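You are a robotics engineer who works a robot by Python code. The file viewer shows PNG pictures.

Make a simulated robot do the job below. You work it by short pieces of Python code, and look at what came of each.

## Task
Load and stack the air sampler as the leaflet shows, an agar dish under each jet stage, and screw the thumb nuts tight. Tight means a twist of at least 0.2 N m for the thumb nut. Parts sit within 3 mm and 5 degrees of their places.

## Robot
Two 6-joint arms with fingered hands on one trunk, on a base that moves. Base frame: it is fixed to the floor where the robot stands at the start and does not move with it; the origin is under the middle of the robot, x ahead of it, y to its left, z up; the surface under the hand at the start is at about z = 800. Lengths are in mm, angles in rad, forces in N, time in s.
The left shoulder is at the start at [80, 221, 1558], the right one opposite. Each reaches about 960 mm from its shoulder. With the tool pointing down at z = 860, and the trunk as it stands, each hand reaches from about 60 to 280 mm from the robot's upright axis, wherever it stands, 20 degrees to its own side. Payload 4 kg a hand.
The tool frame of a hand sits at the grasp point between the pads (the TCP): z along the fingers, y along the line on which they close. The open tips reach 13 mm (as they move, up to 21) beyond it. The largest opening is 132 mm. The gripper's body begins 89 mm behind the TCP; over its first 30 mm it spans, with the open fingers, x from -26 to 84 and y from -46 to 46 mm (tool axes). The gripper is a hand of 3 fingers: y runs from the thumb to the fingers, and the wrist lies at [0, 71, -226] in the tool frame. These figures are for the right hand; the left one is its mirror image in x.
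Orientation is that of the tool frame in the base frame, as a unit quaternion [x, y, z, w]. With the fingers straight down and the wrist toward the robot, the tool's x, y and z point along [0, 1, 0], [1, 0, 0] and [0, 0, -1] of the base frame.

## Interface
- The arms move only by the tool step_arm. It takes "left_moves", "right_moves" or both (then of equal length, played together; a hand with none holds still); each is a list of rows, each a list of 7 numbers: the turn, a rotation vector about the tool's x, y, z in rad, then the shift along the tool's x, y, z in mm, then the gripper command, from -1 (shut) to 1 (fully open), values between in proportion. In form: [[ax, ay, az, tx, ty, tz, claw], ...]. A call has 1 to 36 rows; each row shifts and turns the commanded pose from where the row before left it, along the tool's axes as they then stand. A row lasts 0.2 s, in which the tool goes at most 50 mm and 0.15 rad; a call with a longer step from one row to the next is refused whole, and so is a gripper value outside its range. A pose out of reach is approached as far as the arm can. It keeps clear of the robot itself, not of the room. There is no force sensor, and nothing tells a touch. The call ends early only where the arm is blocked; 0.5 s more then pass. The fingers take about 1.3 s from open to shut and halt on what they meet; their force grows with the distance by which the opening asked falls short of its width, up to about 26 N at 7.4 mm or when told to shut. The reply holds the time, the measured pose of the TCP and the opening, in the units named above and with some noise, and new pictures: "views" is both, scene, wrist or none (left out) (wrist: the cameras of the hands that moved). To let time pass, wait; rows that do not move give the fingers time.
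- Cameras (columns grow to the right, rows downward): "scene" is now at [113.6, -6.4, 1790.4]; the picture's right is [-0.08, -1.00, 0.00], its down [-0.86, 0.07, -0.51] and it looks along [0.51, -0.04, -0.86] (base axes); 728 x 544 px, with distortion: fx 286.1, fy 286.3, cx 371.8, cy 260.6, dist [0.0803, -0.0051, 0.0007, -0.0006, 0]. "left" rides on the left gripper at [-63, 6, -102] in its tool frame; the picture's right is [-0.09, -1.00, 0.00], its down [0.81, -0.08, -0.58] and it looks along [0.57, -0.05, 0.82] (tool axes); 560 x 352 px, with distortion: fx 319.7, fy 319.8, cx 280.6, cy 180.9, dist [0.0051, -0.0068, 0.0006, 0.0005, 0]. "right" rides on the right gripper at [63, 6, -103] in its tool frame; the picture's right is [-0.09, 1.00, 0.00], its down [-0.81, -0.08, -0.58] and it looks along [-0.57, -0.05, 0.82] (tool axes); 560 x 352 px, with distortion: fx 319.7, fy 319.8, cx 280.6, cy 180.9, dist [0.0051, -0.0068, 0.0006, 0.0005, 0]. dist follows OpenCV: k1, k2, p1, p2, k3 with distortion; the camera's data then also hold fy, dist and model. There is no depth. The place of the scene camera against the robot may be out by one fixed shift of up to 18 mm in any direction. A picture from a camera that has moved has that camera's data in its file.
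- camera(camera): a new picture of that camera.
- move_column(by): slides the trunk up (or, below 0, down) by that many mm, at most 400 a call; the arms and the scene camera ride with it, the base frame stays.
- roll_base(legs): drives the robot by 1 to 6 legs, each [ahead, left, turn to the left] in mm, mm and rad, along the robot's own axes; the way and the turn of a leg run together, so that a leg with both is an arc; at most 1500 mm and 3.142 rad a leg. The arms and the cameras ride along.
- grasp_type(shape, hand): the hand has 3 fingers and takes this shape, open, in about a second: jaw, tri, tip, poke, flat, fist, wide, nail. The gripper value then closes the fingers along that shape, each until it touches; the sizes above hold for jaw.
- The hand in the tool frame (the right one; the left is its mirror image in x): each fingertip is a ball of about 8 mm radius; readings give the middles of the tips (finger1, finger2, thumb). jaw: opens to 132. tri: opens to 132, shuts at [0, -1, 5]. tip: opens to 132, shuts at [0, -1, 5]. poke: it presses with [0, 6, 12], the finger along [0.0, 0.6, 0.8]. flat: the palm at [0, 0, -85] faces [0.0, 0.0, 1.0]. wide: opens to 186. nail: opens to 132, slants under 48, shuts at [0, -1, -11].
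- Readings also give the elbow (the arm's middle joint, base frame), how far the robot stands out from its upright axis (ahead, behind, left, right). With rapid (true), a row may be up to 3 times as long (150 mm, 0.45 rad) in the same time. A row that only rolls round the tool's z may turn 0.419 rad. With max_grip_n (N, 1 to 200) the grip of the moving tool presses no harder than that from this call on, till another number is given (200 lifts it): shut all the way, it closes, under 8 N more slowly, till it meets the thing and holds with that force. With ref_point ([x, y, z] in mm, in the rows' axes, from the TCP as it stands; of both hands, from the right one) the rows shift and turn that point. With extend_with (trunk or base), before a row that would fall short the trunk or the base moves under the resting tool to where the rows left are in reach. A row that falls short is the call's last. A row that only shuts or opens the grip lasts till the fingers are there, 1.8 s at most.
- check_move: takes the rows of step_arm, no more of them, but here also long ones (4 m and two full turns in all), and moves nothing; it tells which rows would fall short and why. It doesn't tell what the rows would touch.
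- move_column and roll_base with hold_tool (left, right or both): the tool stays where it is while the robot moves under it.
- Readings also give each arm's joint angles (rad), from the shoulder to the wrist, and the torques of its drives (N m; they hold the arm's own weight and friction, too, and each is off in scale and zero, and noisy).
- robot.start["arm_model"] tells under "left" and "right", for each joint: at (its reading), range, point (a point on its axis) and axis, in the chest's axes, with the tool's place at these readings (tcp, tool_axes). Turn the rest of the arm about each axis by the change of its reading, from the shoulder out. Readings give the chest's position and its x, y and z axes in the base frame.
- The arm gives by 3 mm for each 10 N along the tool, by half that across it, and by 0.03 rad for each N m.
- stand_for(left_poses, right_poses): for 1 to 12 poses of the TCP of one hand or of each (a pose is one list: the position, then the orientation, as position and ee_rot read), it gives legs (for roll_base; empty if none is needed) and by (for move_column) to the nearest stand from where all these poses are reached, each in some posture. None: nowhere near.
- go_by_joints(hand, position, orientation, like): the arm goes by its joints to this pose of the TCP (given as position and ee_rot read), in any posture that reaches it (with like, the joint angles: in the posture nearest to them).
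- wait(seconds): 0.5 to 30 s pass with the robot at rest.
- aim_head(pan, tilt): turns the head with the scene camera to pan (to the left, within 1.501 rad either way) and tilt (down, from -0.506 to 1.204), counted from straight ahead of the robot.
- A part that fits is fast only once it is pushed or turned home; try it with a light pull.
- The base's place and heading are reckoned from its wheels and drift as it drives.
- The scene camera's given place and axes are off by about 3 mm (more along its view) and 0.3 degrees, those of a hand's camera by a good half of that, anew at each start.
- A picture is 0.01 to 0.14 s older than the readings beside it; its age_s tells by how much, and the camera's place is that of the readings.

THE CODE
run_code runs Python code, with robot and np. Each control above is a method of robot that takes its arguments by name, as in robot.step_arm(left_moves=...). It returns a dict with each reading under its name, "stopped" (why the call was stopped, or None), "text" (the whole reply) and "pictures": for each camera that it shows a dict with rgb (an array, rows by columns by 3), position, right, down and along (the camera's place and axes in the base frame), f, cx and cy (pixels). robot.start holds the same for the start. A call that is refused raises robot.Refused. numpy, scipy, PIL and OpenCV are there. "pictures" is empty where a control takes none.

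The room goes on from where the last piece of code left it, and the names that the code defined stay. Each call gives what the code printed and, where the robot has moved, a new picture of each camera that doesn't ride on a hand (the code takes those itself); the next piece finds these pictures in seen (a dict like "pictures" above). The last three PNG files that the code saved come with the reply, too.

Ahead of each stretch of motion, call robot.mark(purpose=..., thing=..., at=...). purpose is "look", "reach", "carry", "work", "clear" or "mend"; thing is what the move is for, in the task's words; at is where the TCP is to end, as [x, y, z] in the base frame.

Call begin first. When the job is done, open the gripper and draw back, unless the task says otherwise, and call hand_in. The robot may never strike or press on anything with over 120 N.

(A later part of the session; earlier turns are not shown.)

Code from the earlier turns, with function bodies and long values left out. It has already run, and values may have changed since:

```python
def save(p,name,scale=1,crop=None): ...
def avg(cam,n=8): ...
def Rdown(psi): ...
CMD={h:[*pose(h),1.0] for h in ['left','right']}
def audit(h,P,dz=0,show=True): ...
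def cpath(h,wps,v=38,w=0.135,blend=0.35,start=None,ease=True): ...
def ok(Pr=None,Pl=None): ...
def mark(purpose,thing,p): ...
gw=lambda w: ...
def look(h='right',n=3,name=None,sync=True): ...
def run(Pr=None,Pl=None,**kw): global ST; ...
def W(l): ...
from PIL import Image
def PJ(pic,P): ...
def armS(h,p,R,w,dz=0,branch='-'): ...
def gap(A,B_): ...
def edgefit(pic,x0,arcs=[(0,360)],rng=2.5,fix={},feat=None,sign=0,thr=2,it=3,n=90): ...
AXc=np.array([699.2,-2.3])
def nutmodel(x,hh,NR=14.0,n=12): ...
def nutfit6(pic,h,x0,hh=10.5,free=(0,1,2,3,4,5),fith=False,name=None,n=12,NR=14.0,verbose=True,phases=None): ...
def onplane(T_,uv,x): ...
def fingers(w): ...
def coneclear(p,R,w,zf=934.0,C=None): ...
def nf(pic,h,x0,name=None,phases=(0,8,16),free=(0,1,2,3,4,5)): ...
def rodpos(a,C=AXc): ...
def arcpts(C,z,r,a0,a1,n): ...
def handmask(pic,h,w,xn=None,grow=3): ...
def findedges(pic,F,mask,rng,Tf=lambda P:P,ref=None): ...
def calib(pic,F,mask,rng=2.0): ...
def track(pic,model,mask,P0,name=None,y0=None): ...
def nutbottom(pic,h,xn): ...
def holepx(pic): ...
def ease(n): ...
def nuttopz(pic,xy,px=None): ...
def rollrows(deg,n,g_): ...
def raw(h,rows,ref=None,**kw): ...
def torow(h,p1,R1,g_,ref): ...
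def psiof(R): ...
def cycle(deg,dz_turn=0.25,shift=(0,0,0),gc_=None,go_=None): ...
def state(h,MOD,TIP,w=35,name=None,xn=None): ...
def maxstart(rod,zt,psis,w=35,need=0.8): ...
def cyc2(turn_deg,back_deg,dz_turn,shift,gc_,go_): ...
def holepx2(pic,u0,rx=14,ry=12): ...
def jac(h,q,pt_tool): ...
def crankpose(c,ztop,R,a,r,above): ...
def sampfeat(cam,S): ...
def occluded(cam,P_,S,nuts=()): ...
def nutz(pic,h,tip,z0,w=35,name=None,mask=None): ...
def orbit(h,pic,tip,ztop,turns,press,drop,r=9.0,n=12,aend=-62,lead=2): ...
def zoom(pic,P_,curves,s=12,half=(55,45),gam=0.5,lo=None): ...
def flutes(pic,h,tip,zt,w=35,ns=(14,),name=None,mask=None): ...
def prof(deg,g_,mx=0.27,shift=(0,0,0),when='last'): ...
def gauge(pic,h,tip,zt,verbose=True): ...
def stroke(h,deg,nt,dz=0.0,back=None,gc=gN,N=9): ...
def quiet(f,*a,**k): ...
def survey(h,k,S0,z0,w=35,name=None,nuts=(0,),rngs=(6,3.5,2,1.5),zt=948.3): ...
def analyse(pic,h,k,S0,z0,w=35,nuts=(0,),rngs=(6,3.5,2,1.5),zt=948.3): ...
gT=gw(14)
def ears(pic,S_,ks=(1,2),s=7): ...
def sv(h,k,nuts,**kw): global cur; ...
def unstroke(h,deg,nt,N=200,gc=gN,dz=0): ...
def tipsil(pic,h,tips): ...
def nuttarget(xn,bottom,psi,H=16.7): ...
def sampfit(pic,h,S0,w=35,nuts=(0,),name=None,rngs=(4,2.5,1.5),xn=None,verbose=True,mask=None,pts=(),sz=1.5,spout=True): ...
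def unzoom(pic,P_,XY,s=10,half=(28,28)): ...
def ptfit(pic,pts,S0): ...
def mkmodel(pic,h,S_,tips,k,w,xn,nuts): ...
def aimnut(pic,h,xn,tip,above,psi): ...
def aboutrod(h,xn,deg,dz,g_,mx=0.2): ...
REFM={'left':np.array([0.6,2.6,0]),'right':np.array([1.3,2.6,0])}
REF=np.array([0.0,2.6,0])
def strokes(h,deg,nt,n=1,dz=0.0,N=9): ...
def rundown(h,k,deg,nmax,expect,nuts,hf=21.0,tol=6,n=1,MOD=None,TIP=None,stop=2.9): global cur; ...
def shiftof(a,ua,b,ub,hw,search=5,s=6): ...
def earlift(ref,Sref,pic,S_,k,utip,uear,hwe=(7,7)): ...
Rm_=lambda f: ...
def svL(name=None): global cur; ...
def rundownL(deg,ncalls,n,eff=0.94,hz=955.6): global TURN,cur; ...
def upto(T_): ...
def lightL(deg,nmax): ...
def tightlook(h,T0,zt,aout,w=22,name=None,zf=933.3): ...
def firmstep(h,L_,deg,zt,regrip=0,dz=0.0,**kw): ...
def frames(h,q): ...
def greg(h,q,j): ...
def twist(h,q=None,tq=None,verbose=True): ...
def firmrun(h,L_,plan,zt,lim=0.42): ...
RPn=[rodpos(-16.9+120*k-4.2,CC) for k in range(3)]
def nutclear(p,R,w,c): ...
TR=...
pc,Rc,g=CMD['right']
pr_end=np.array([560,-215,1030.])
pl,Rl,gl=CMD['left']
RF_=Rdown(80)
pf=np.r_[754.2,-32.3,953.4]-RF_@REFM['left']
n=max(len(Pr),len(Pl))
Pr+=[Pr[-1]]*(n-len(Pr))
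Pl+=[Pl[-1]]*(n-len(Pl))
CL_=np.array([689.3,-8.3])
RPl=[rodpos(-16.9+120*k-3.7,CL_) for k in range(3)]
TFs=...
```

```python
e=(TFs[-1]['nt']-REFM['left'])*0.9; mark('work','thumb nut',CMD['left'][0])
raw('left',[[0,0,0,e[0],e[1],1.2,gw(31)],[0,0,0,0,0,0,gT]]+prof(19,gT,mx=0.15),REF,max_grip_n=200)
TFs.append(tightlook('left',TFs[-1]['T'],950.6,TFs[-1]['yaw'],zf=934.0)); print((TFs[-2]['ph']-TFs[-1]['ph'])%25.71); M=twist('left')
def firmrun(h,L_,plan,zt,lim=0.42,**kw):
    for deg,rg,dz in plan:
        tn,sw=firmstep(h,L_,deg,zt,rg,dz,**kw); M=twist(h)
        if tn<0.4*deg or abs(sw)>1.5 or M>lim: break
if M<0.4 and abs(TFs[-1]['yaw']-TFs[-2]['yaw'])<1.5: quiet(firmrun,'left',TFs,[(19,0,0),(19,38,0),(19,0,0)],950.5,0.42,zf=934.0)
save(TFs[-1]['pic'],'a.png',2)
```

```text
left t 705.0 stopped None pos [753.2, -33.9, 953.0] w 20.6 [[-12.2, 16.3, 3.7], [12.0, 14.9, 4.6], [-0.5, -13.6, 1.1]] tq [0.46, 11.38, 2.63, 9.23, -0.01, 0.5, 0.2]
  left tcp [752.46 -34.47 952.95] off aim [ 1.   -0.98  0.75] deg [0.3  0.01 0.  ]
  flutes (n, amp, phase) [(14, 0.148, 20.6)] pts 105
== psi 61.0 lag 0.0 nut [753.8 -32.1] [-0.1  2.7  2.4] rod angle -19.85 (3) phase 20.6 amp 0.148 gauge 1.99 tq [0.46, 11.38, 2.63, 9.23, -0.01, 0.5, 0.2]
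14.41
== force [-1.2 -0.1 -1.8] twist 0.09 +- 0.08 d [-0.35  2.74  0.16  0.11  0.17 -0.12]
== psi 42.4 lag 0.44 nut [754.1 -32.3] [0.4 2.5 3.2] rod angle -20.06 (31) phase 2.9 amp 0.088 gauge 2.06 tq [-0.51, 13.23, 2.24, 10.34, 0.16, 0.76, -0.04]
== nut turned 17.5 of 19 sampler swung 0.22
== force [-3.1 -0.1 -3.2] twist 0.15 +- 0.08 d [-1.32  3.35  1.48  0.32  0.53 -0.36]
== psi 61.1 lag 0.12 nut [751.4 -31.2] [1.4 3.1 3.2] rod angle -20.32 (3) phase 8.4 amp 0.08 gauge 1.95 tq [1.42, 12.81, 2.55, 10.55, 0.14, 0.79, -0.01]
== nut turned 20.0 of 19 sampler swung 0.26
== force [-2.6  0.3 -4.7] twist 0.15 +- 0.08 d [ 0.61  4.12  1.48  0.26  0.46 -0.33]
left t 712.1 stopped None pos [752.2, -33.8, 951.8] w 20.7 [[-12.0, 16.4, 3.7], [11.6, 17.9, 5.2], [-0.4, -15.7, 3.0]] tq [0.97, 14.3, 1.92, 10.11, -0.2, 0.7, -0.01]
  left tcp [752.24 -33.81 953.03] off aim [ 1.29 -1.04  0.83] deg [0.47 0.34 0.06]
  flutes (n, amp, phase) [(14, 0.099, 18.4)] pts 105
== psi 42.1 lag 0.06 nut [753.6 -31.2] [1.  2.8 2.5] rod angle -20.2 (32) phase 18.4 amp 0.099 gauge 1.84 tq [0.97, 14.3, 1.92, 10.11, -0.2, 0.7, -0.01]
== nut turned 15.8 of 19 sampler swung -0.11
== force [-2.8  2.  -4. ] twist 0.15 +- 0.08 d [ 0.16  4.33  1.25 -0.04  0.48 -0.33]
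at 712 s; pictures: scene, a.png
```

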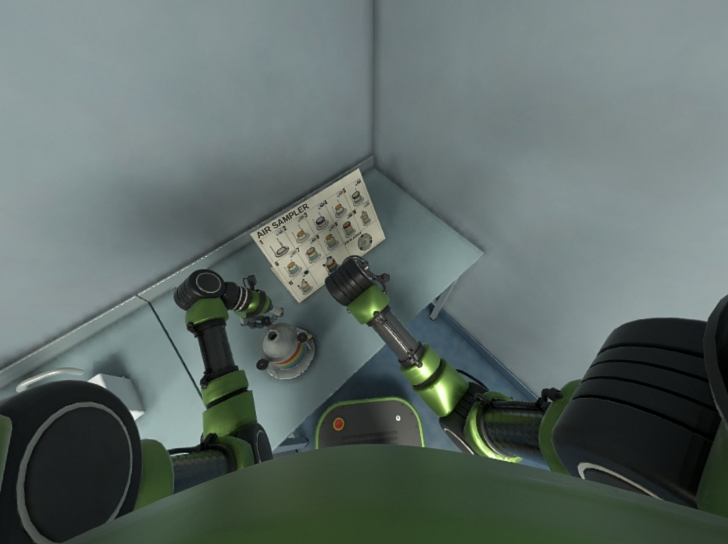

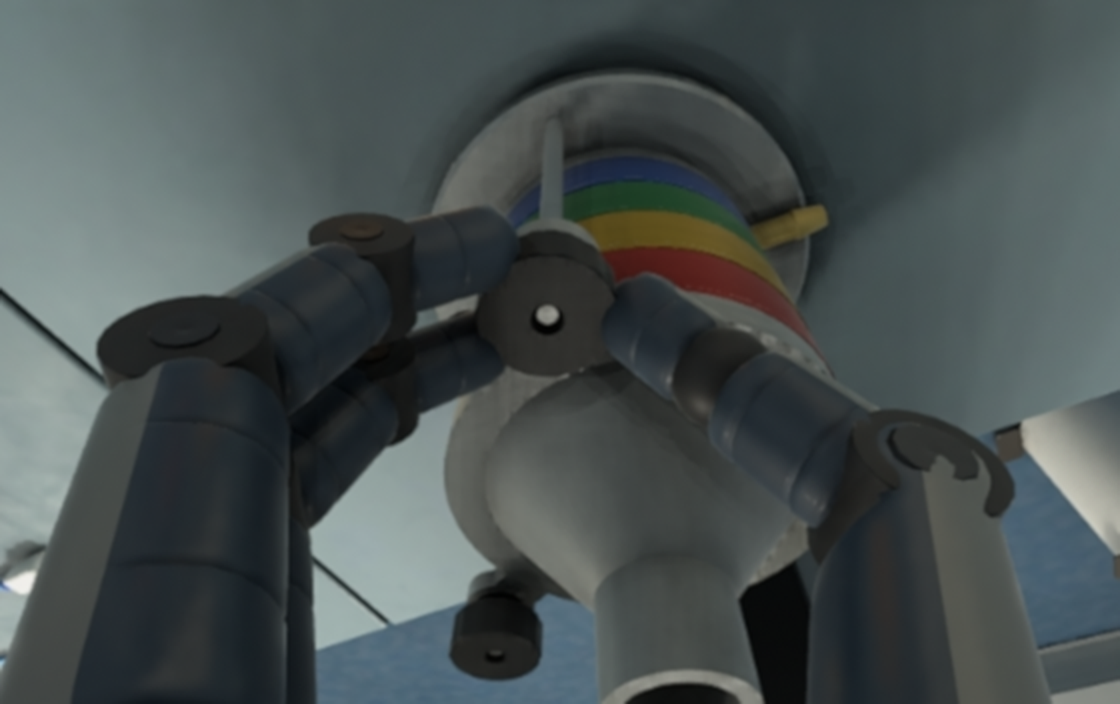

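```python
quiet(firmrun,'left',TFs,[(19,38,0.7),(19,0,0),(19,38,0),(19,0,0),(19,38,0),(19,0,0)],950.2,0.42,zf=933.6)
save(TFs[-1]['pic'],'a.png',2)
```

```text
== psi 61.2 lag 0.21 nut [752.9 -31.2] [0.2 3.2 1.1] rod angle -20.18 (3) phase 3.8 amp 0.15 gauge 1.69 tq [1.65, 12.43, 1.63, 11.16, 0.26, 0.74, -0.06]
== nut turned 14.6 of 19 sampler swung -0.02
== force [-2.4  0.2 -5.9] twist 0.21 +- 0.08 d [ 0.84  3.78  2.09  0.38  0.41 -0.38]
== psi 42.3 lag 0.32 nut [754.7 -31.9] [0.1 2.9 1.1] rod angle -20.29 (32) phase 12.5 amp 0.074 gauge 1.85 tq [0.6, 14.91, 2.16, 12.0, 0.12, 0.76, -0.16]
== nut turned 16.9 of 19 sampler swung 0.11
== force [-3.3  1.8 -7.8] twist 0.25 +- 0.08 d [-0.21  5.03  3.14  0.28  0.54 -0.48]
== psi 60.9 lag -0.07 nut [752.9 -32. ] [0.8 2.2 3. ] rod angle -20.43 (3) phase 3.1 amp 0.109 gauge 1.79 tq [1.2, 13.07, 1.7, 10.84, -0.13, 0.67, 0.0]
== nut turned 9.3 of 19 sampler swung 0.14
== force [-2.4  1.6 -5.6] twist 0.19 +- 0.08 d [ 0.39  4.38  1.77 -0.01  0.34 -0.32]
== psi 42.3 lag 0.32 nut [754.3 -31.8] [0.6 2.  2.5] rod angle -20.26 (32) phase 16.5 amp 0.01 gauge 1.79 tq [0.77, 12.44, 1.72, 9.74, -0.14, 0.58, -0.09]
== nut turned 12.5 of 19 sampler swung -0.16
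== force [-2.4  1.2 -1.9] twist 0.26 +- 0.08 d [-0.04  2.57  0.89  0.02  0.36 -0.41]
== psi 61.3 lag 0.35 nut [753.2 -31.6] [1.  2.3 2.2] rod angle -20.19 (4) phase 8.5 amp 0.087 gauge 1.86 tq [1.1, 11.19, 1.81, 10.84, -0.23, 0.45, 0.09]
== nut turned 8.1 of 19 sampler swung -0.07
== force [-1.2  1.8 -4.8] twist 0.17 +- 0.08 d [ 0.29  2.55  1.77 -0.11  0.12 -0.23]
left t 729.6 stopped None pos [750.9, -33.7, 951.3] w 20.2 [[-12.2, 18.3, 5.1], [12.6, 16.7, 3.6], [0.0, -15.4, 4.1]] tq [1.46, 12.37, 1.44, 10.1, -0.38, 0.33, -0.1]
  left tcp [753.38 -33.99 951.94] off aim [ 2.16 -1.85  0.44] deg [0.2  0.11 0.55]
  flutes (n, amp, phase) [(14, 0.063, 19.0)] pts 106
== psi 42.5 lag 0.55 nut [754.5 -31.7] [0.9 2.3 1.7] rod angle -20.15 (32) phase 19.0 amp 0.063 gauge 1.7 tq [1.46, 12.37, 1.44, 10.1, -0.38, 0.33, -0.1]
== nut turned 15.3 of 19 sampler swung -0.04
== force [-1.4  2.6 -3.1] twist 0.37 +- 0.08 d [ 0.65  2.5   1.24 -0.22  0.1  -0.42]
at 730 s; pictures: scene, a.png
```

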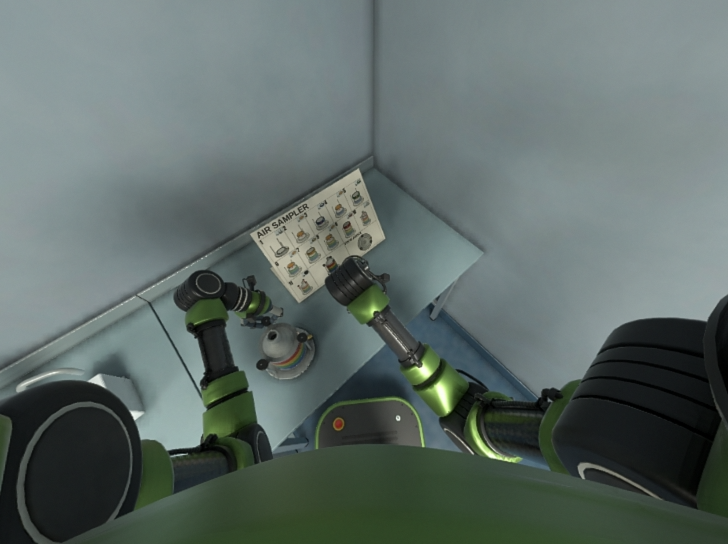

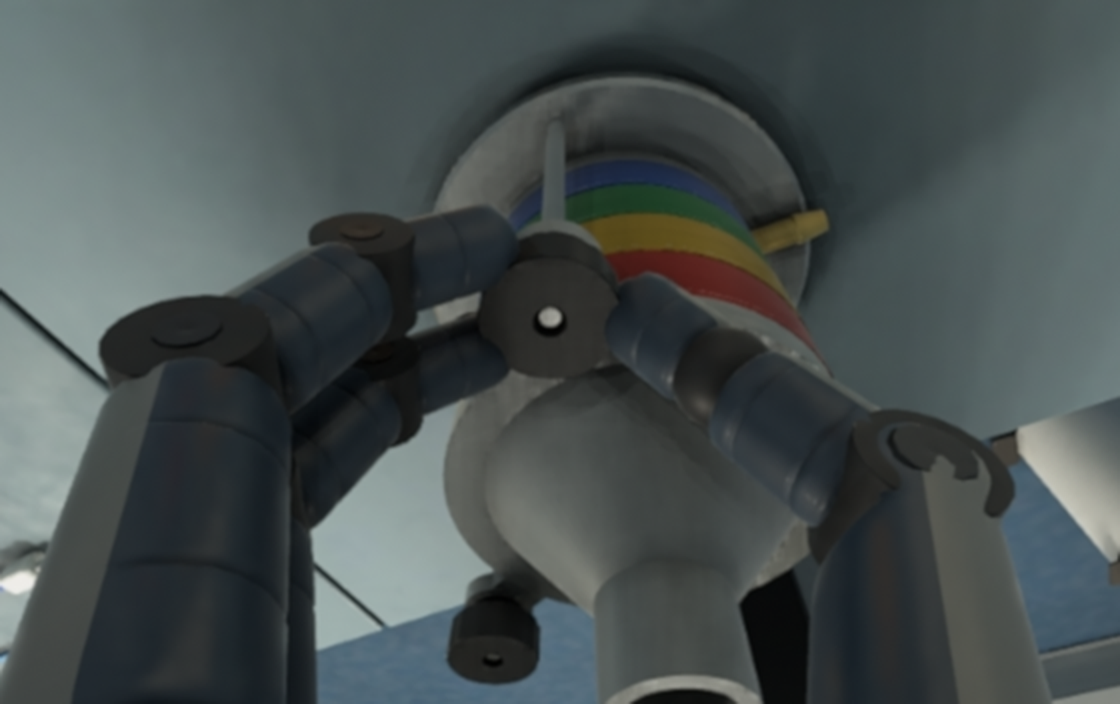

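```python
def firmrun2(h,L_,n,zt,**kw):
    for i in range(n):
        t1,s1=firmstep(h,L_,19,zt,38,0.3 if i==0 else 0,**kw); M1=twist(h)
        if abs(s1)>1.5: break
        t2,s2=firmstep(h,L_,19,zt,0,0,**kw); M2=twist(h)
        if abs(s1+s2)>1.5 or t1+t2<10 or (M1+M2)/2>0.35: break
quiet(firmrun2,'left',TFs,2,950.0,zf=933.5)
save(TFs[-1]['pic'],'a.png',2)
```

```text
== psi 61.5 lag 0.55 nut [753.  -31.7] [1.  2.3 2.2] rod angle -20.19 (3) phase 16.1 amp 0.171 gauge 1.87 tq [0.15, 11.01, 1.73, 9.82, -0.12, 0.37, 0.01]
== nut turned 2.9 of 19 sampler swung 0.04
== force [-1.2  0.6 -2.5] twist 0.31 +- 0.08 d [-0.66  2.42  0.75  0.    0.04 -0.31]
left t 735.2 stopped None pos [751.6, -32.7, 951.4] w 18.6 [[-12.3, 19.0, 5.0], [12.2, 14.3, 4.3], [0.6, -16.1, 3.2]] tq [1.31, 14.3, 1.9, 10.89, 0.07, 0.94, -0.39]
  left tcp [751.35 -33.61 952.41] off aim [ 0.21 -1.63  1.21] deg [0.38 0.27 0.47]
  flutes (n, amp, phase) [(14, 0.038, 15.9)] pts 104
== psi 42.5 lag 0.47 nut [754.6 -33.5] [-2.1  2.5  2.4] rod angle -21.58 (29) phase 15.9 amp 0.038 gauge 1.77 tq [1.31, 14.3, 1.9, 10.89, 0.07, 0.94, -0.39]
== nut turned -1.2 of 19 sampler swung 1.39
== force [-4.4  1.7 -4.3] twist 0.37 +- 0.08 d [ 0.5   4.44  2.03  0.23  0.72 -0.71]
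at 735 s; pictures: scene, a.png
```

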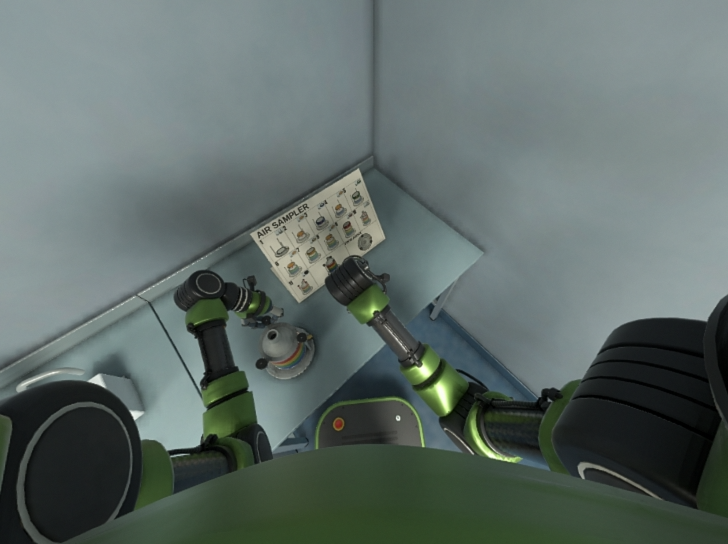

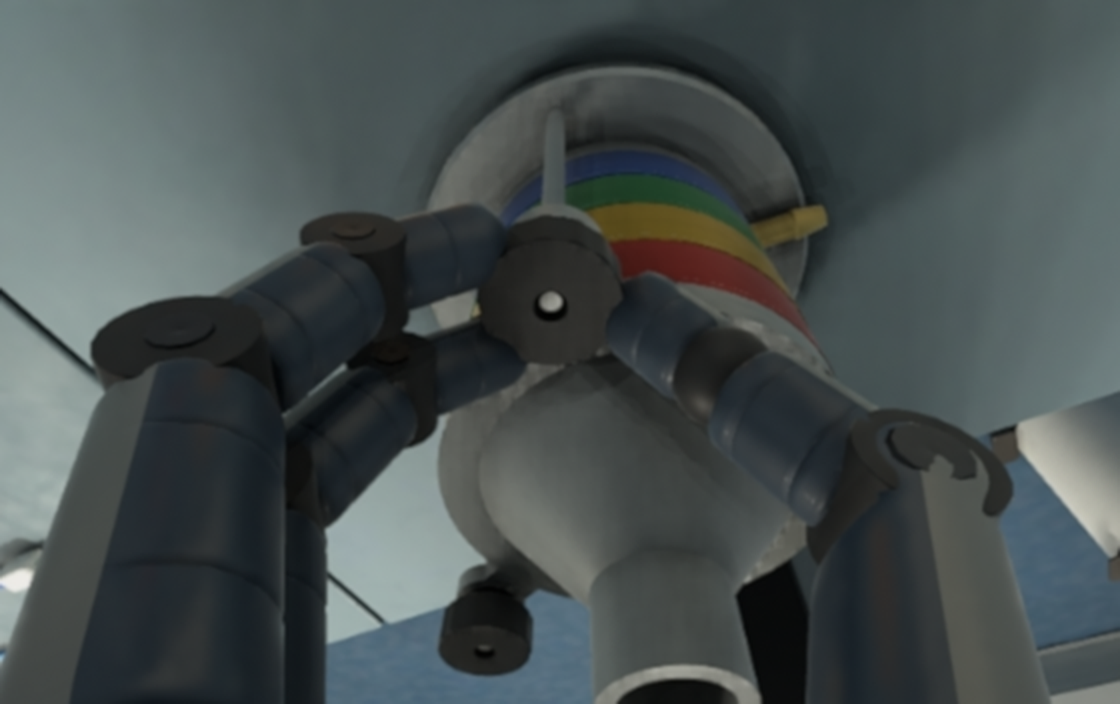

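```python
pc,Rc,g=CMD['left']; pe=np.array([840,5,1010.])
P=[(pc,Rc,gw(36))]; P+=cpath('left',W([(pc+[3,-1,28],Rdown(45),gw(40),13),(np.array([795,-18,1000.]),Rdown(62),gw(60),24),(pe,Rdown(85),gw(90),24)]),start=P[0])
CL_=np.array([689.6,-8.0]); RPl=[rodpos(-16.9+120*k-4.5,CL_) for k in range(3)]
print([round(coneclear(p_,R_,66*(g_+1),938,CL_)) for p_,R_,g_ in P]); print([round(min(nutclear(p_,R_,66*(g_+1),c) for c in RPl),1) for p_,R_,g_ in P]); audit('left',P[4:])
if ok(None,P):
    mark('clear','thumb nut',pe); run(None,P)
    KF=look('left',10,None,sync=False); NF=look('right',10,None,sync=False); sc=avg('scene',12)
    g_=lambda p_,n_,s_: Image.fromarray((255*(np.array(Image.fromarray(p_['rgb']).resize((int(560*s_),int(352*s_)),Image.BICUBIC))/255.)**0.7).astype(np.uint8)).save(n_)
    g_(KF,'a.png',2.5); g_(NF,'c.png',2)
    u=PJ(sc,[[689,-8,890]])[0]; save(sc,'b.png',10,(int(u[0])-55,int(u[1])-48,int(u[0])+55,int(u[1])+48))
```

```text
[3, 6, 14, 25, 37, 50, 64, 78, 92, 103, 107]
[np.float64(4.0), np.float64(4.6), np.float64(6.7), np.float64(13.0), np.float64(19.6), np.float64(27.1), np.float64(36.2), np.float64(47.7), np.float64(61.6), np.float64(72.6), np.float64(77.2)]
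left 7 rows; joint margin 0.10 (j6) max dq 0.08 {'rods': 24, 'stack': 38, 'spout': 45, 'cone1': 41, 'cone2': 43, 'nutF': 19, 'nutR': 90}
left t 738.8 read [ 842.7    1.7 1010.7] w 90.9 tips [[-12.3, 53.5, 6.1], [12.2, 53.3, 5.3], [-0.1, -53.7, 4.0]]
  left tcp [ 841.48    2.66 1009.86] off aim [ 1.48 -2.34 -0.14] deg [ 0.04  0.41 -0.16]
  right tcp [ 559.46 -214.25 1027.05] off aim [-0.54  0.75 -2.95] deg [-0.09 -0.09  0.03]
at 739 s; pictures: scene, a.png, c.png, b.png
```

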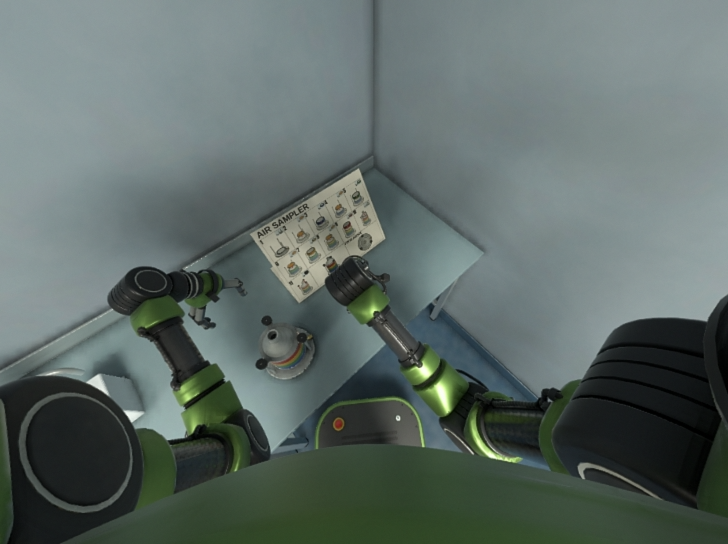

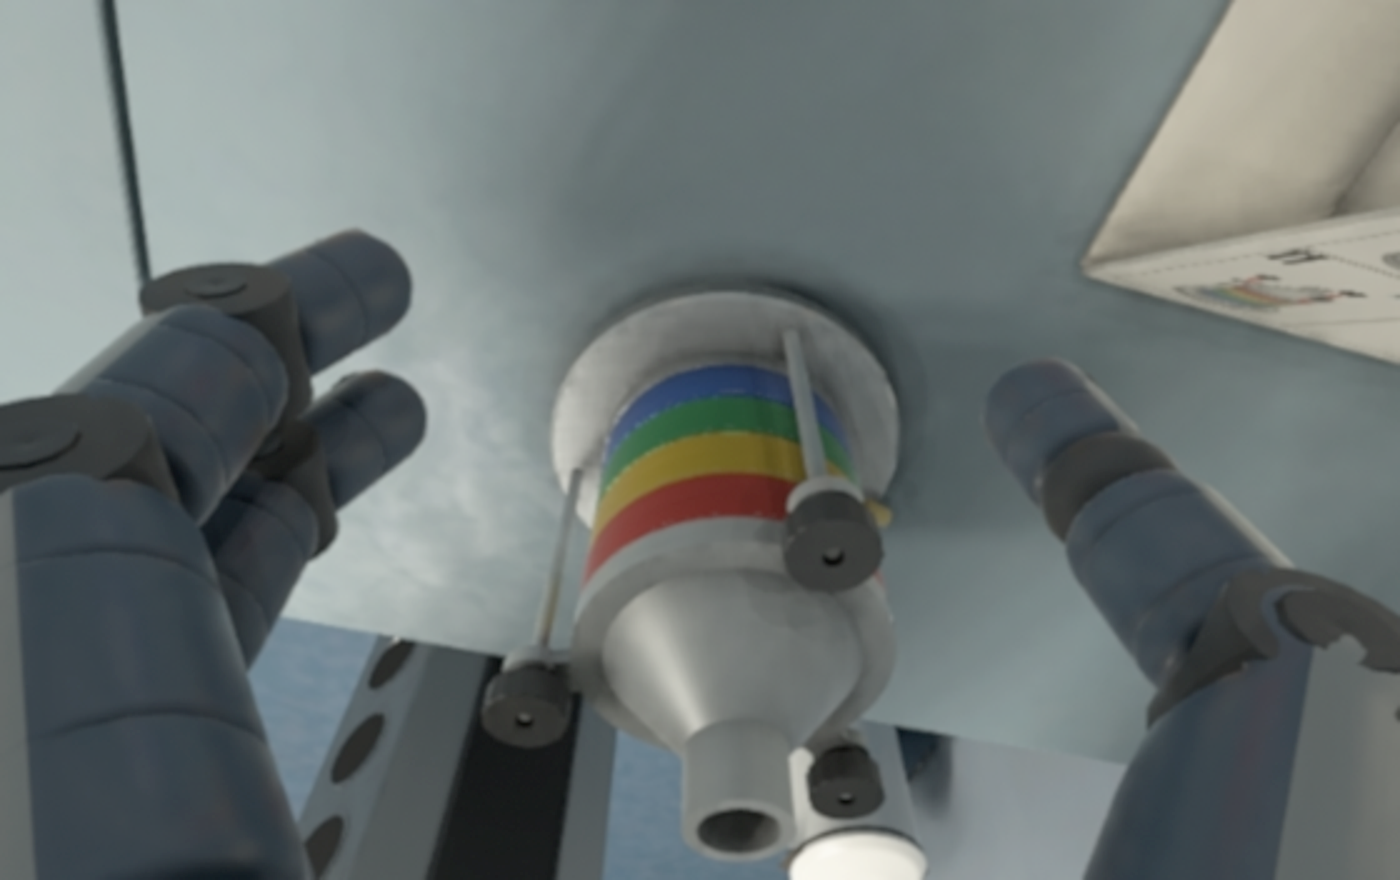

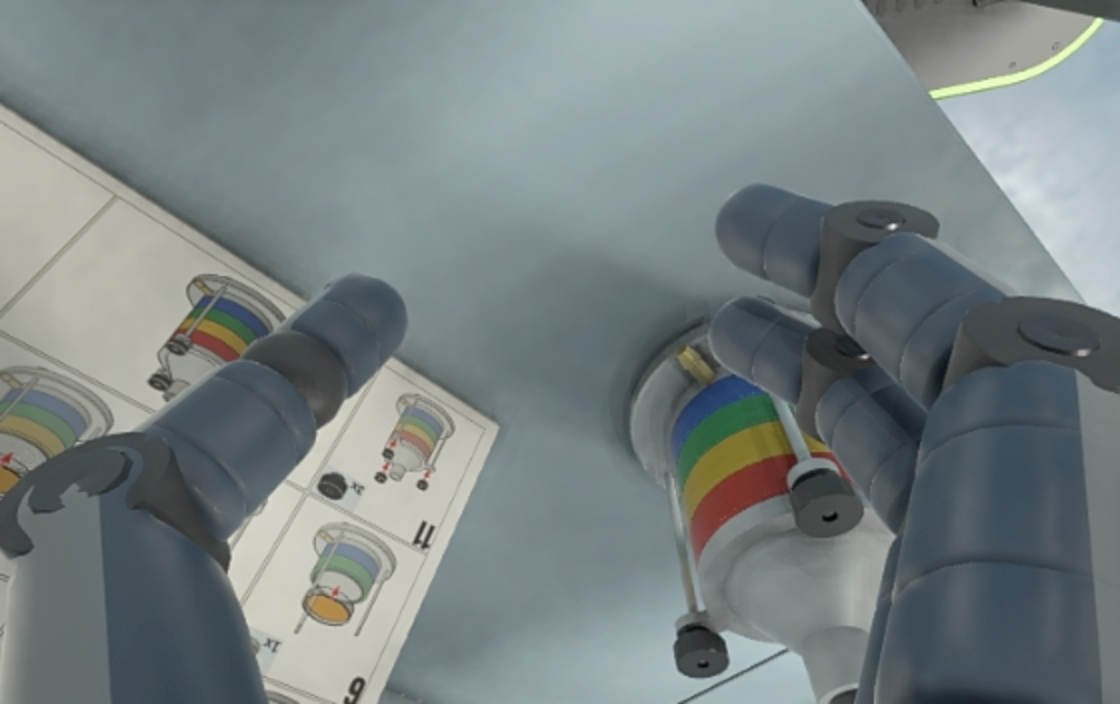

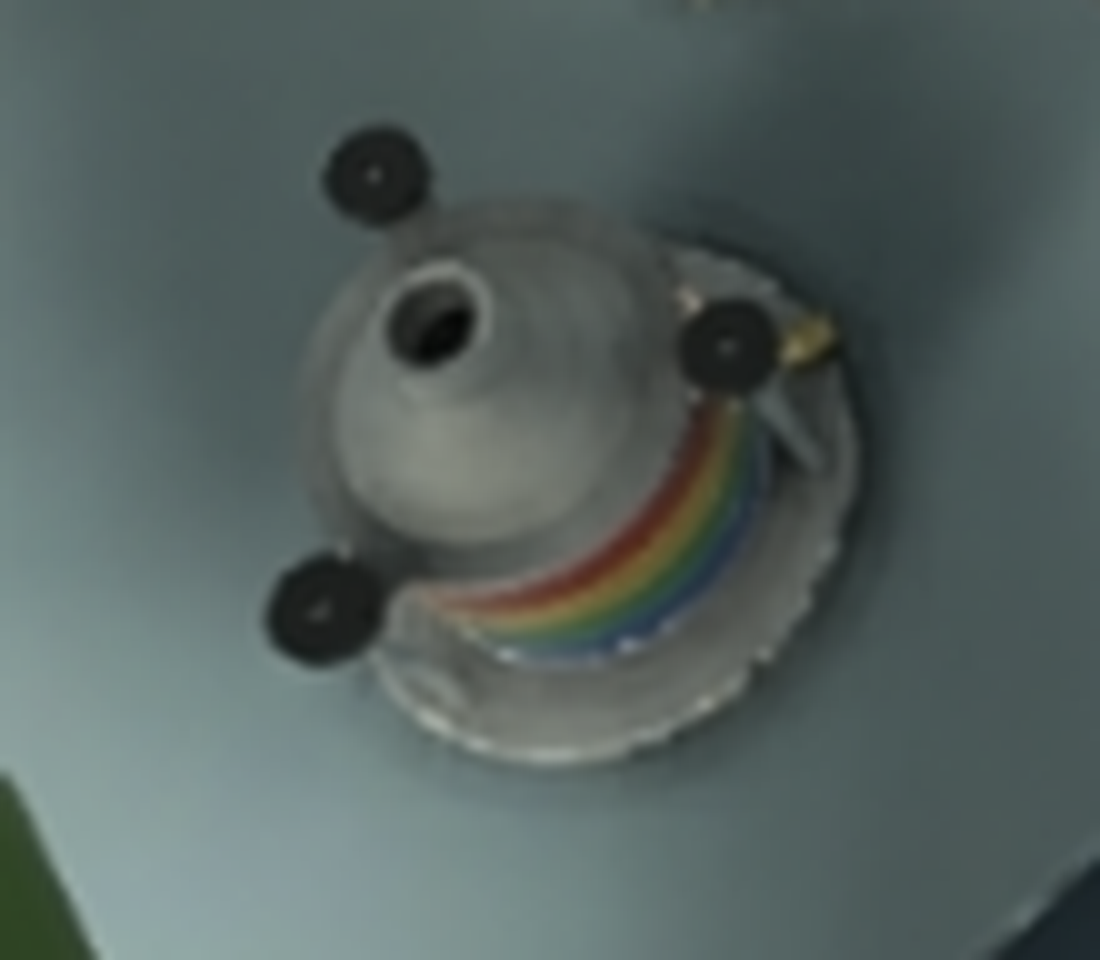

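```python
S_,t_=sampfit(KF,'left',[689.6,-8,-0.5,-4.8],w=90,nuts=(0,1,2),rngs=(5,3,2,1.5),name='a.png')
print('moved',round(np.hypot(*(S_[:2]-AXc[:2])),1),'mm, turned',round(S_[3],1))
print('spout',edgefit(KF,[S_[0],S_[1],993+S_[2],11.6],[(0,360)],3,{2:993+S_[2]},sign=1)[0])
```

```text
sampler [688.9   -7.99  -2.77  -4.95] tilt [-0.03 -0.65] {0: (19, 0.47), 1: (17, 0.26), 2: (15, 0.58), 3: (13, -0.61), 4: (60, -0.16), 5: (30, 0.02), 10: (15, -0.44), 11: (15, -0.4), 12: (12, 1.01), 13: (11, 0.22)} []
moved 11.8 mm, turned -4.9
spout [687.49  -7.95 990.23  11.69]
at 739 s; pictures: a.png
```

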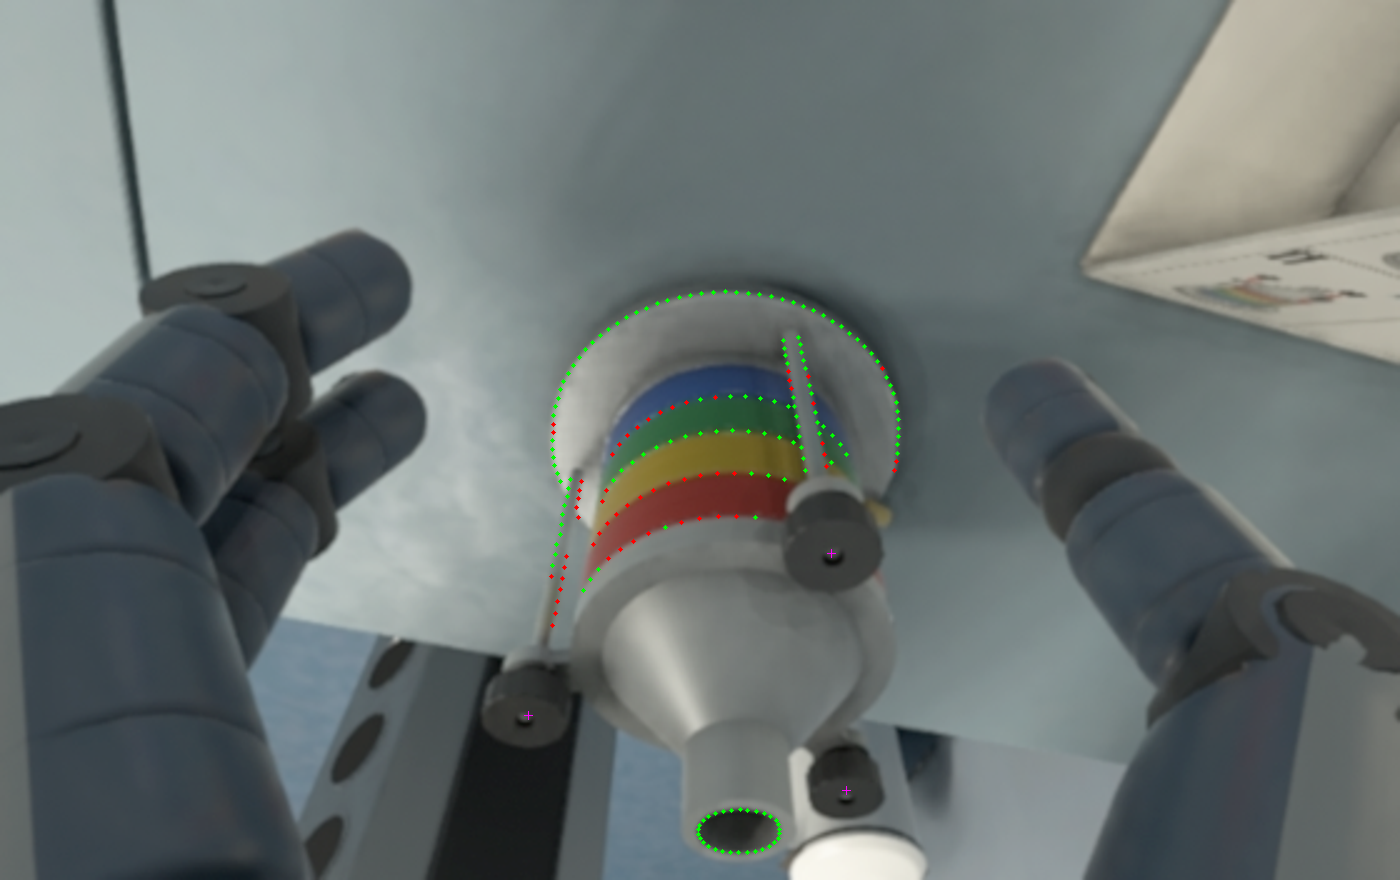

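Request:
hand_in()

```text
Handed in.
```

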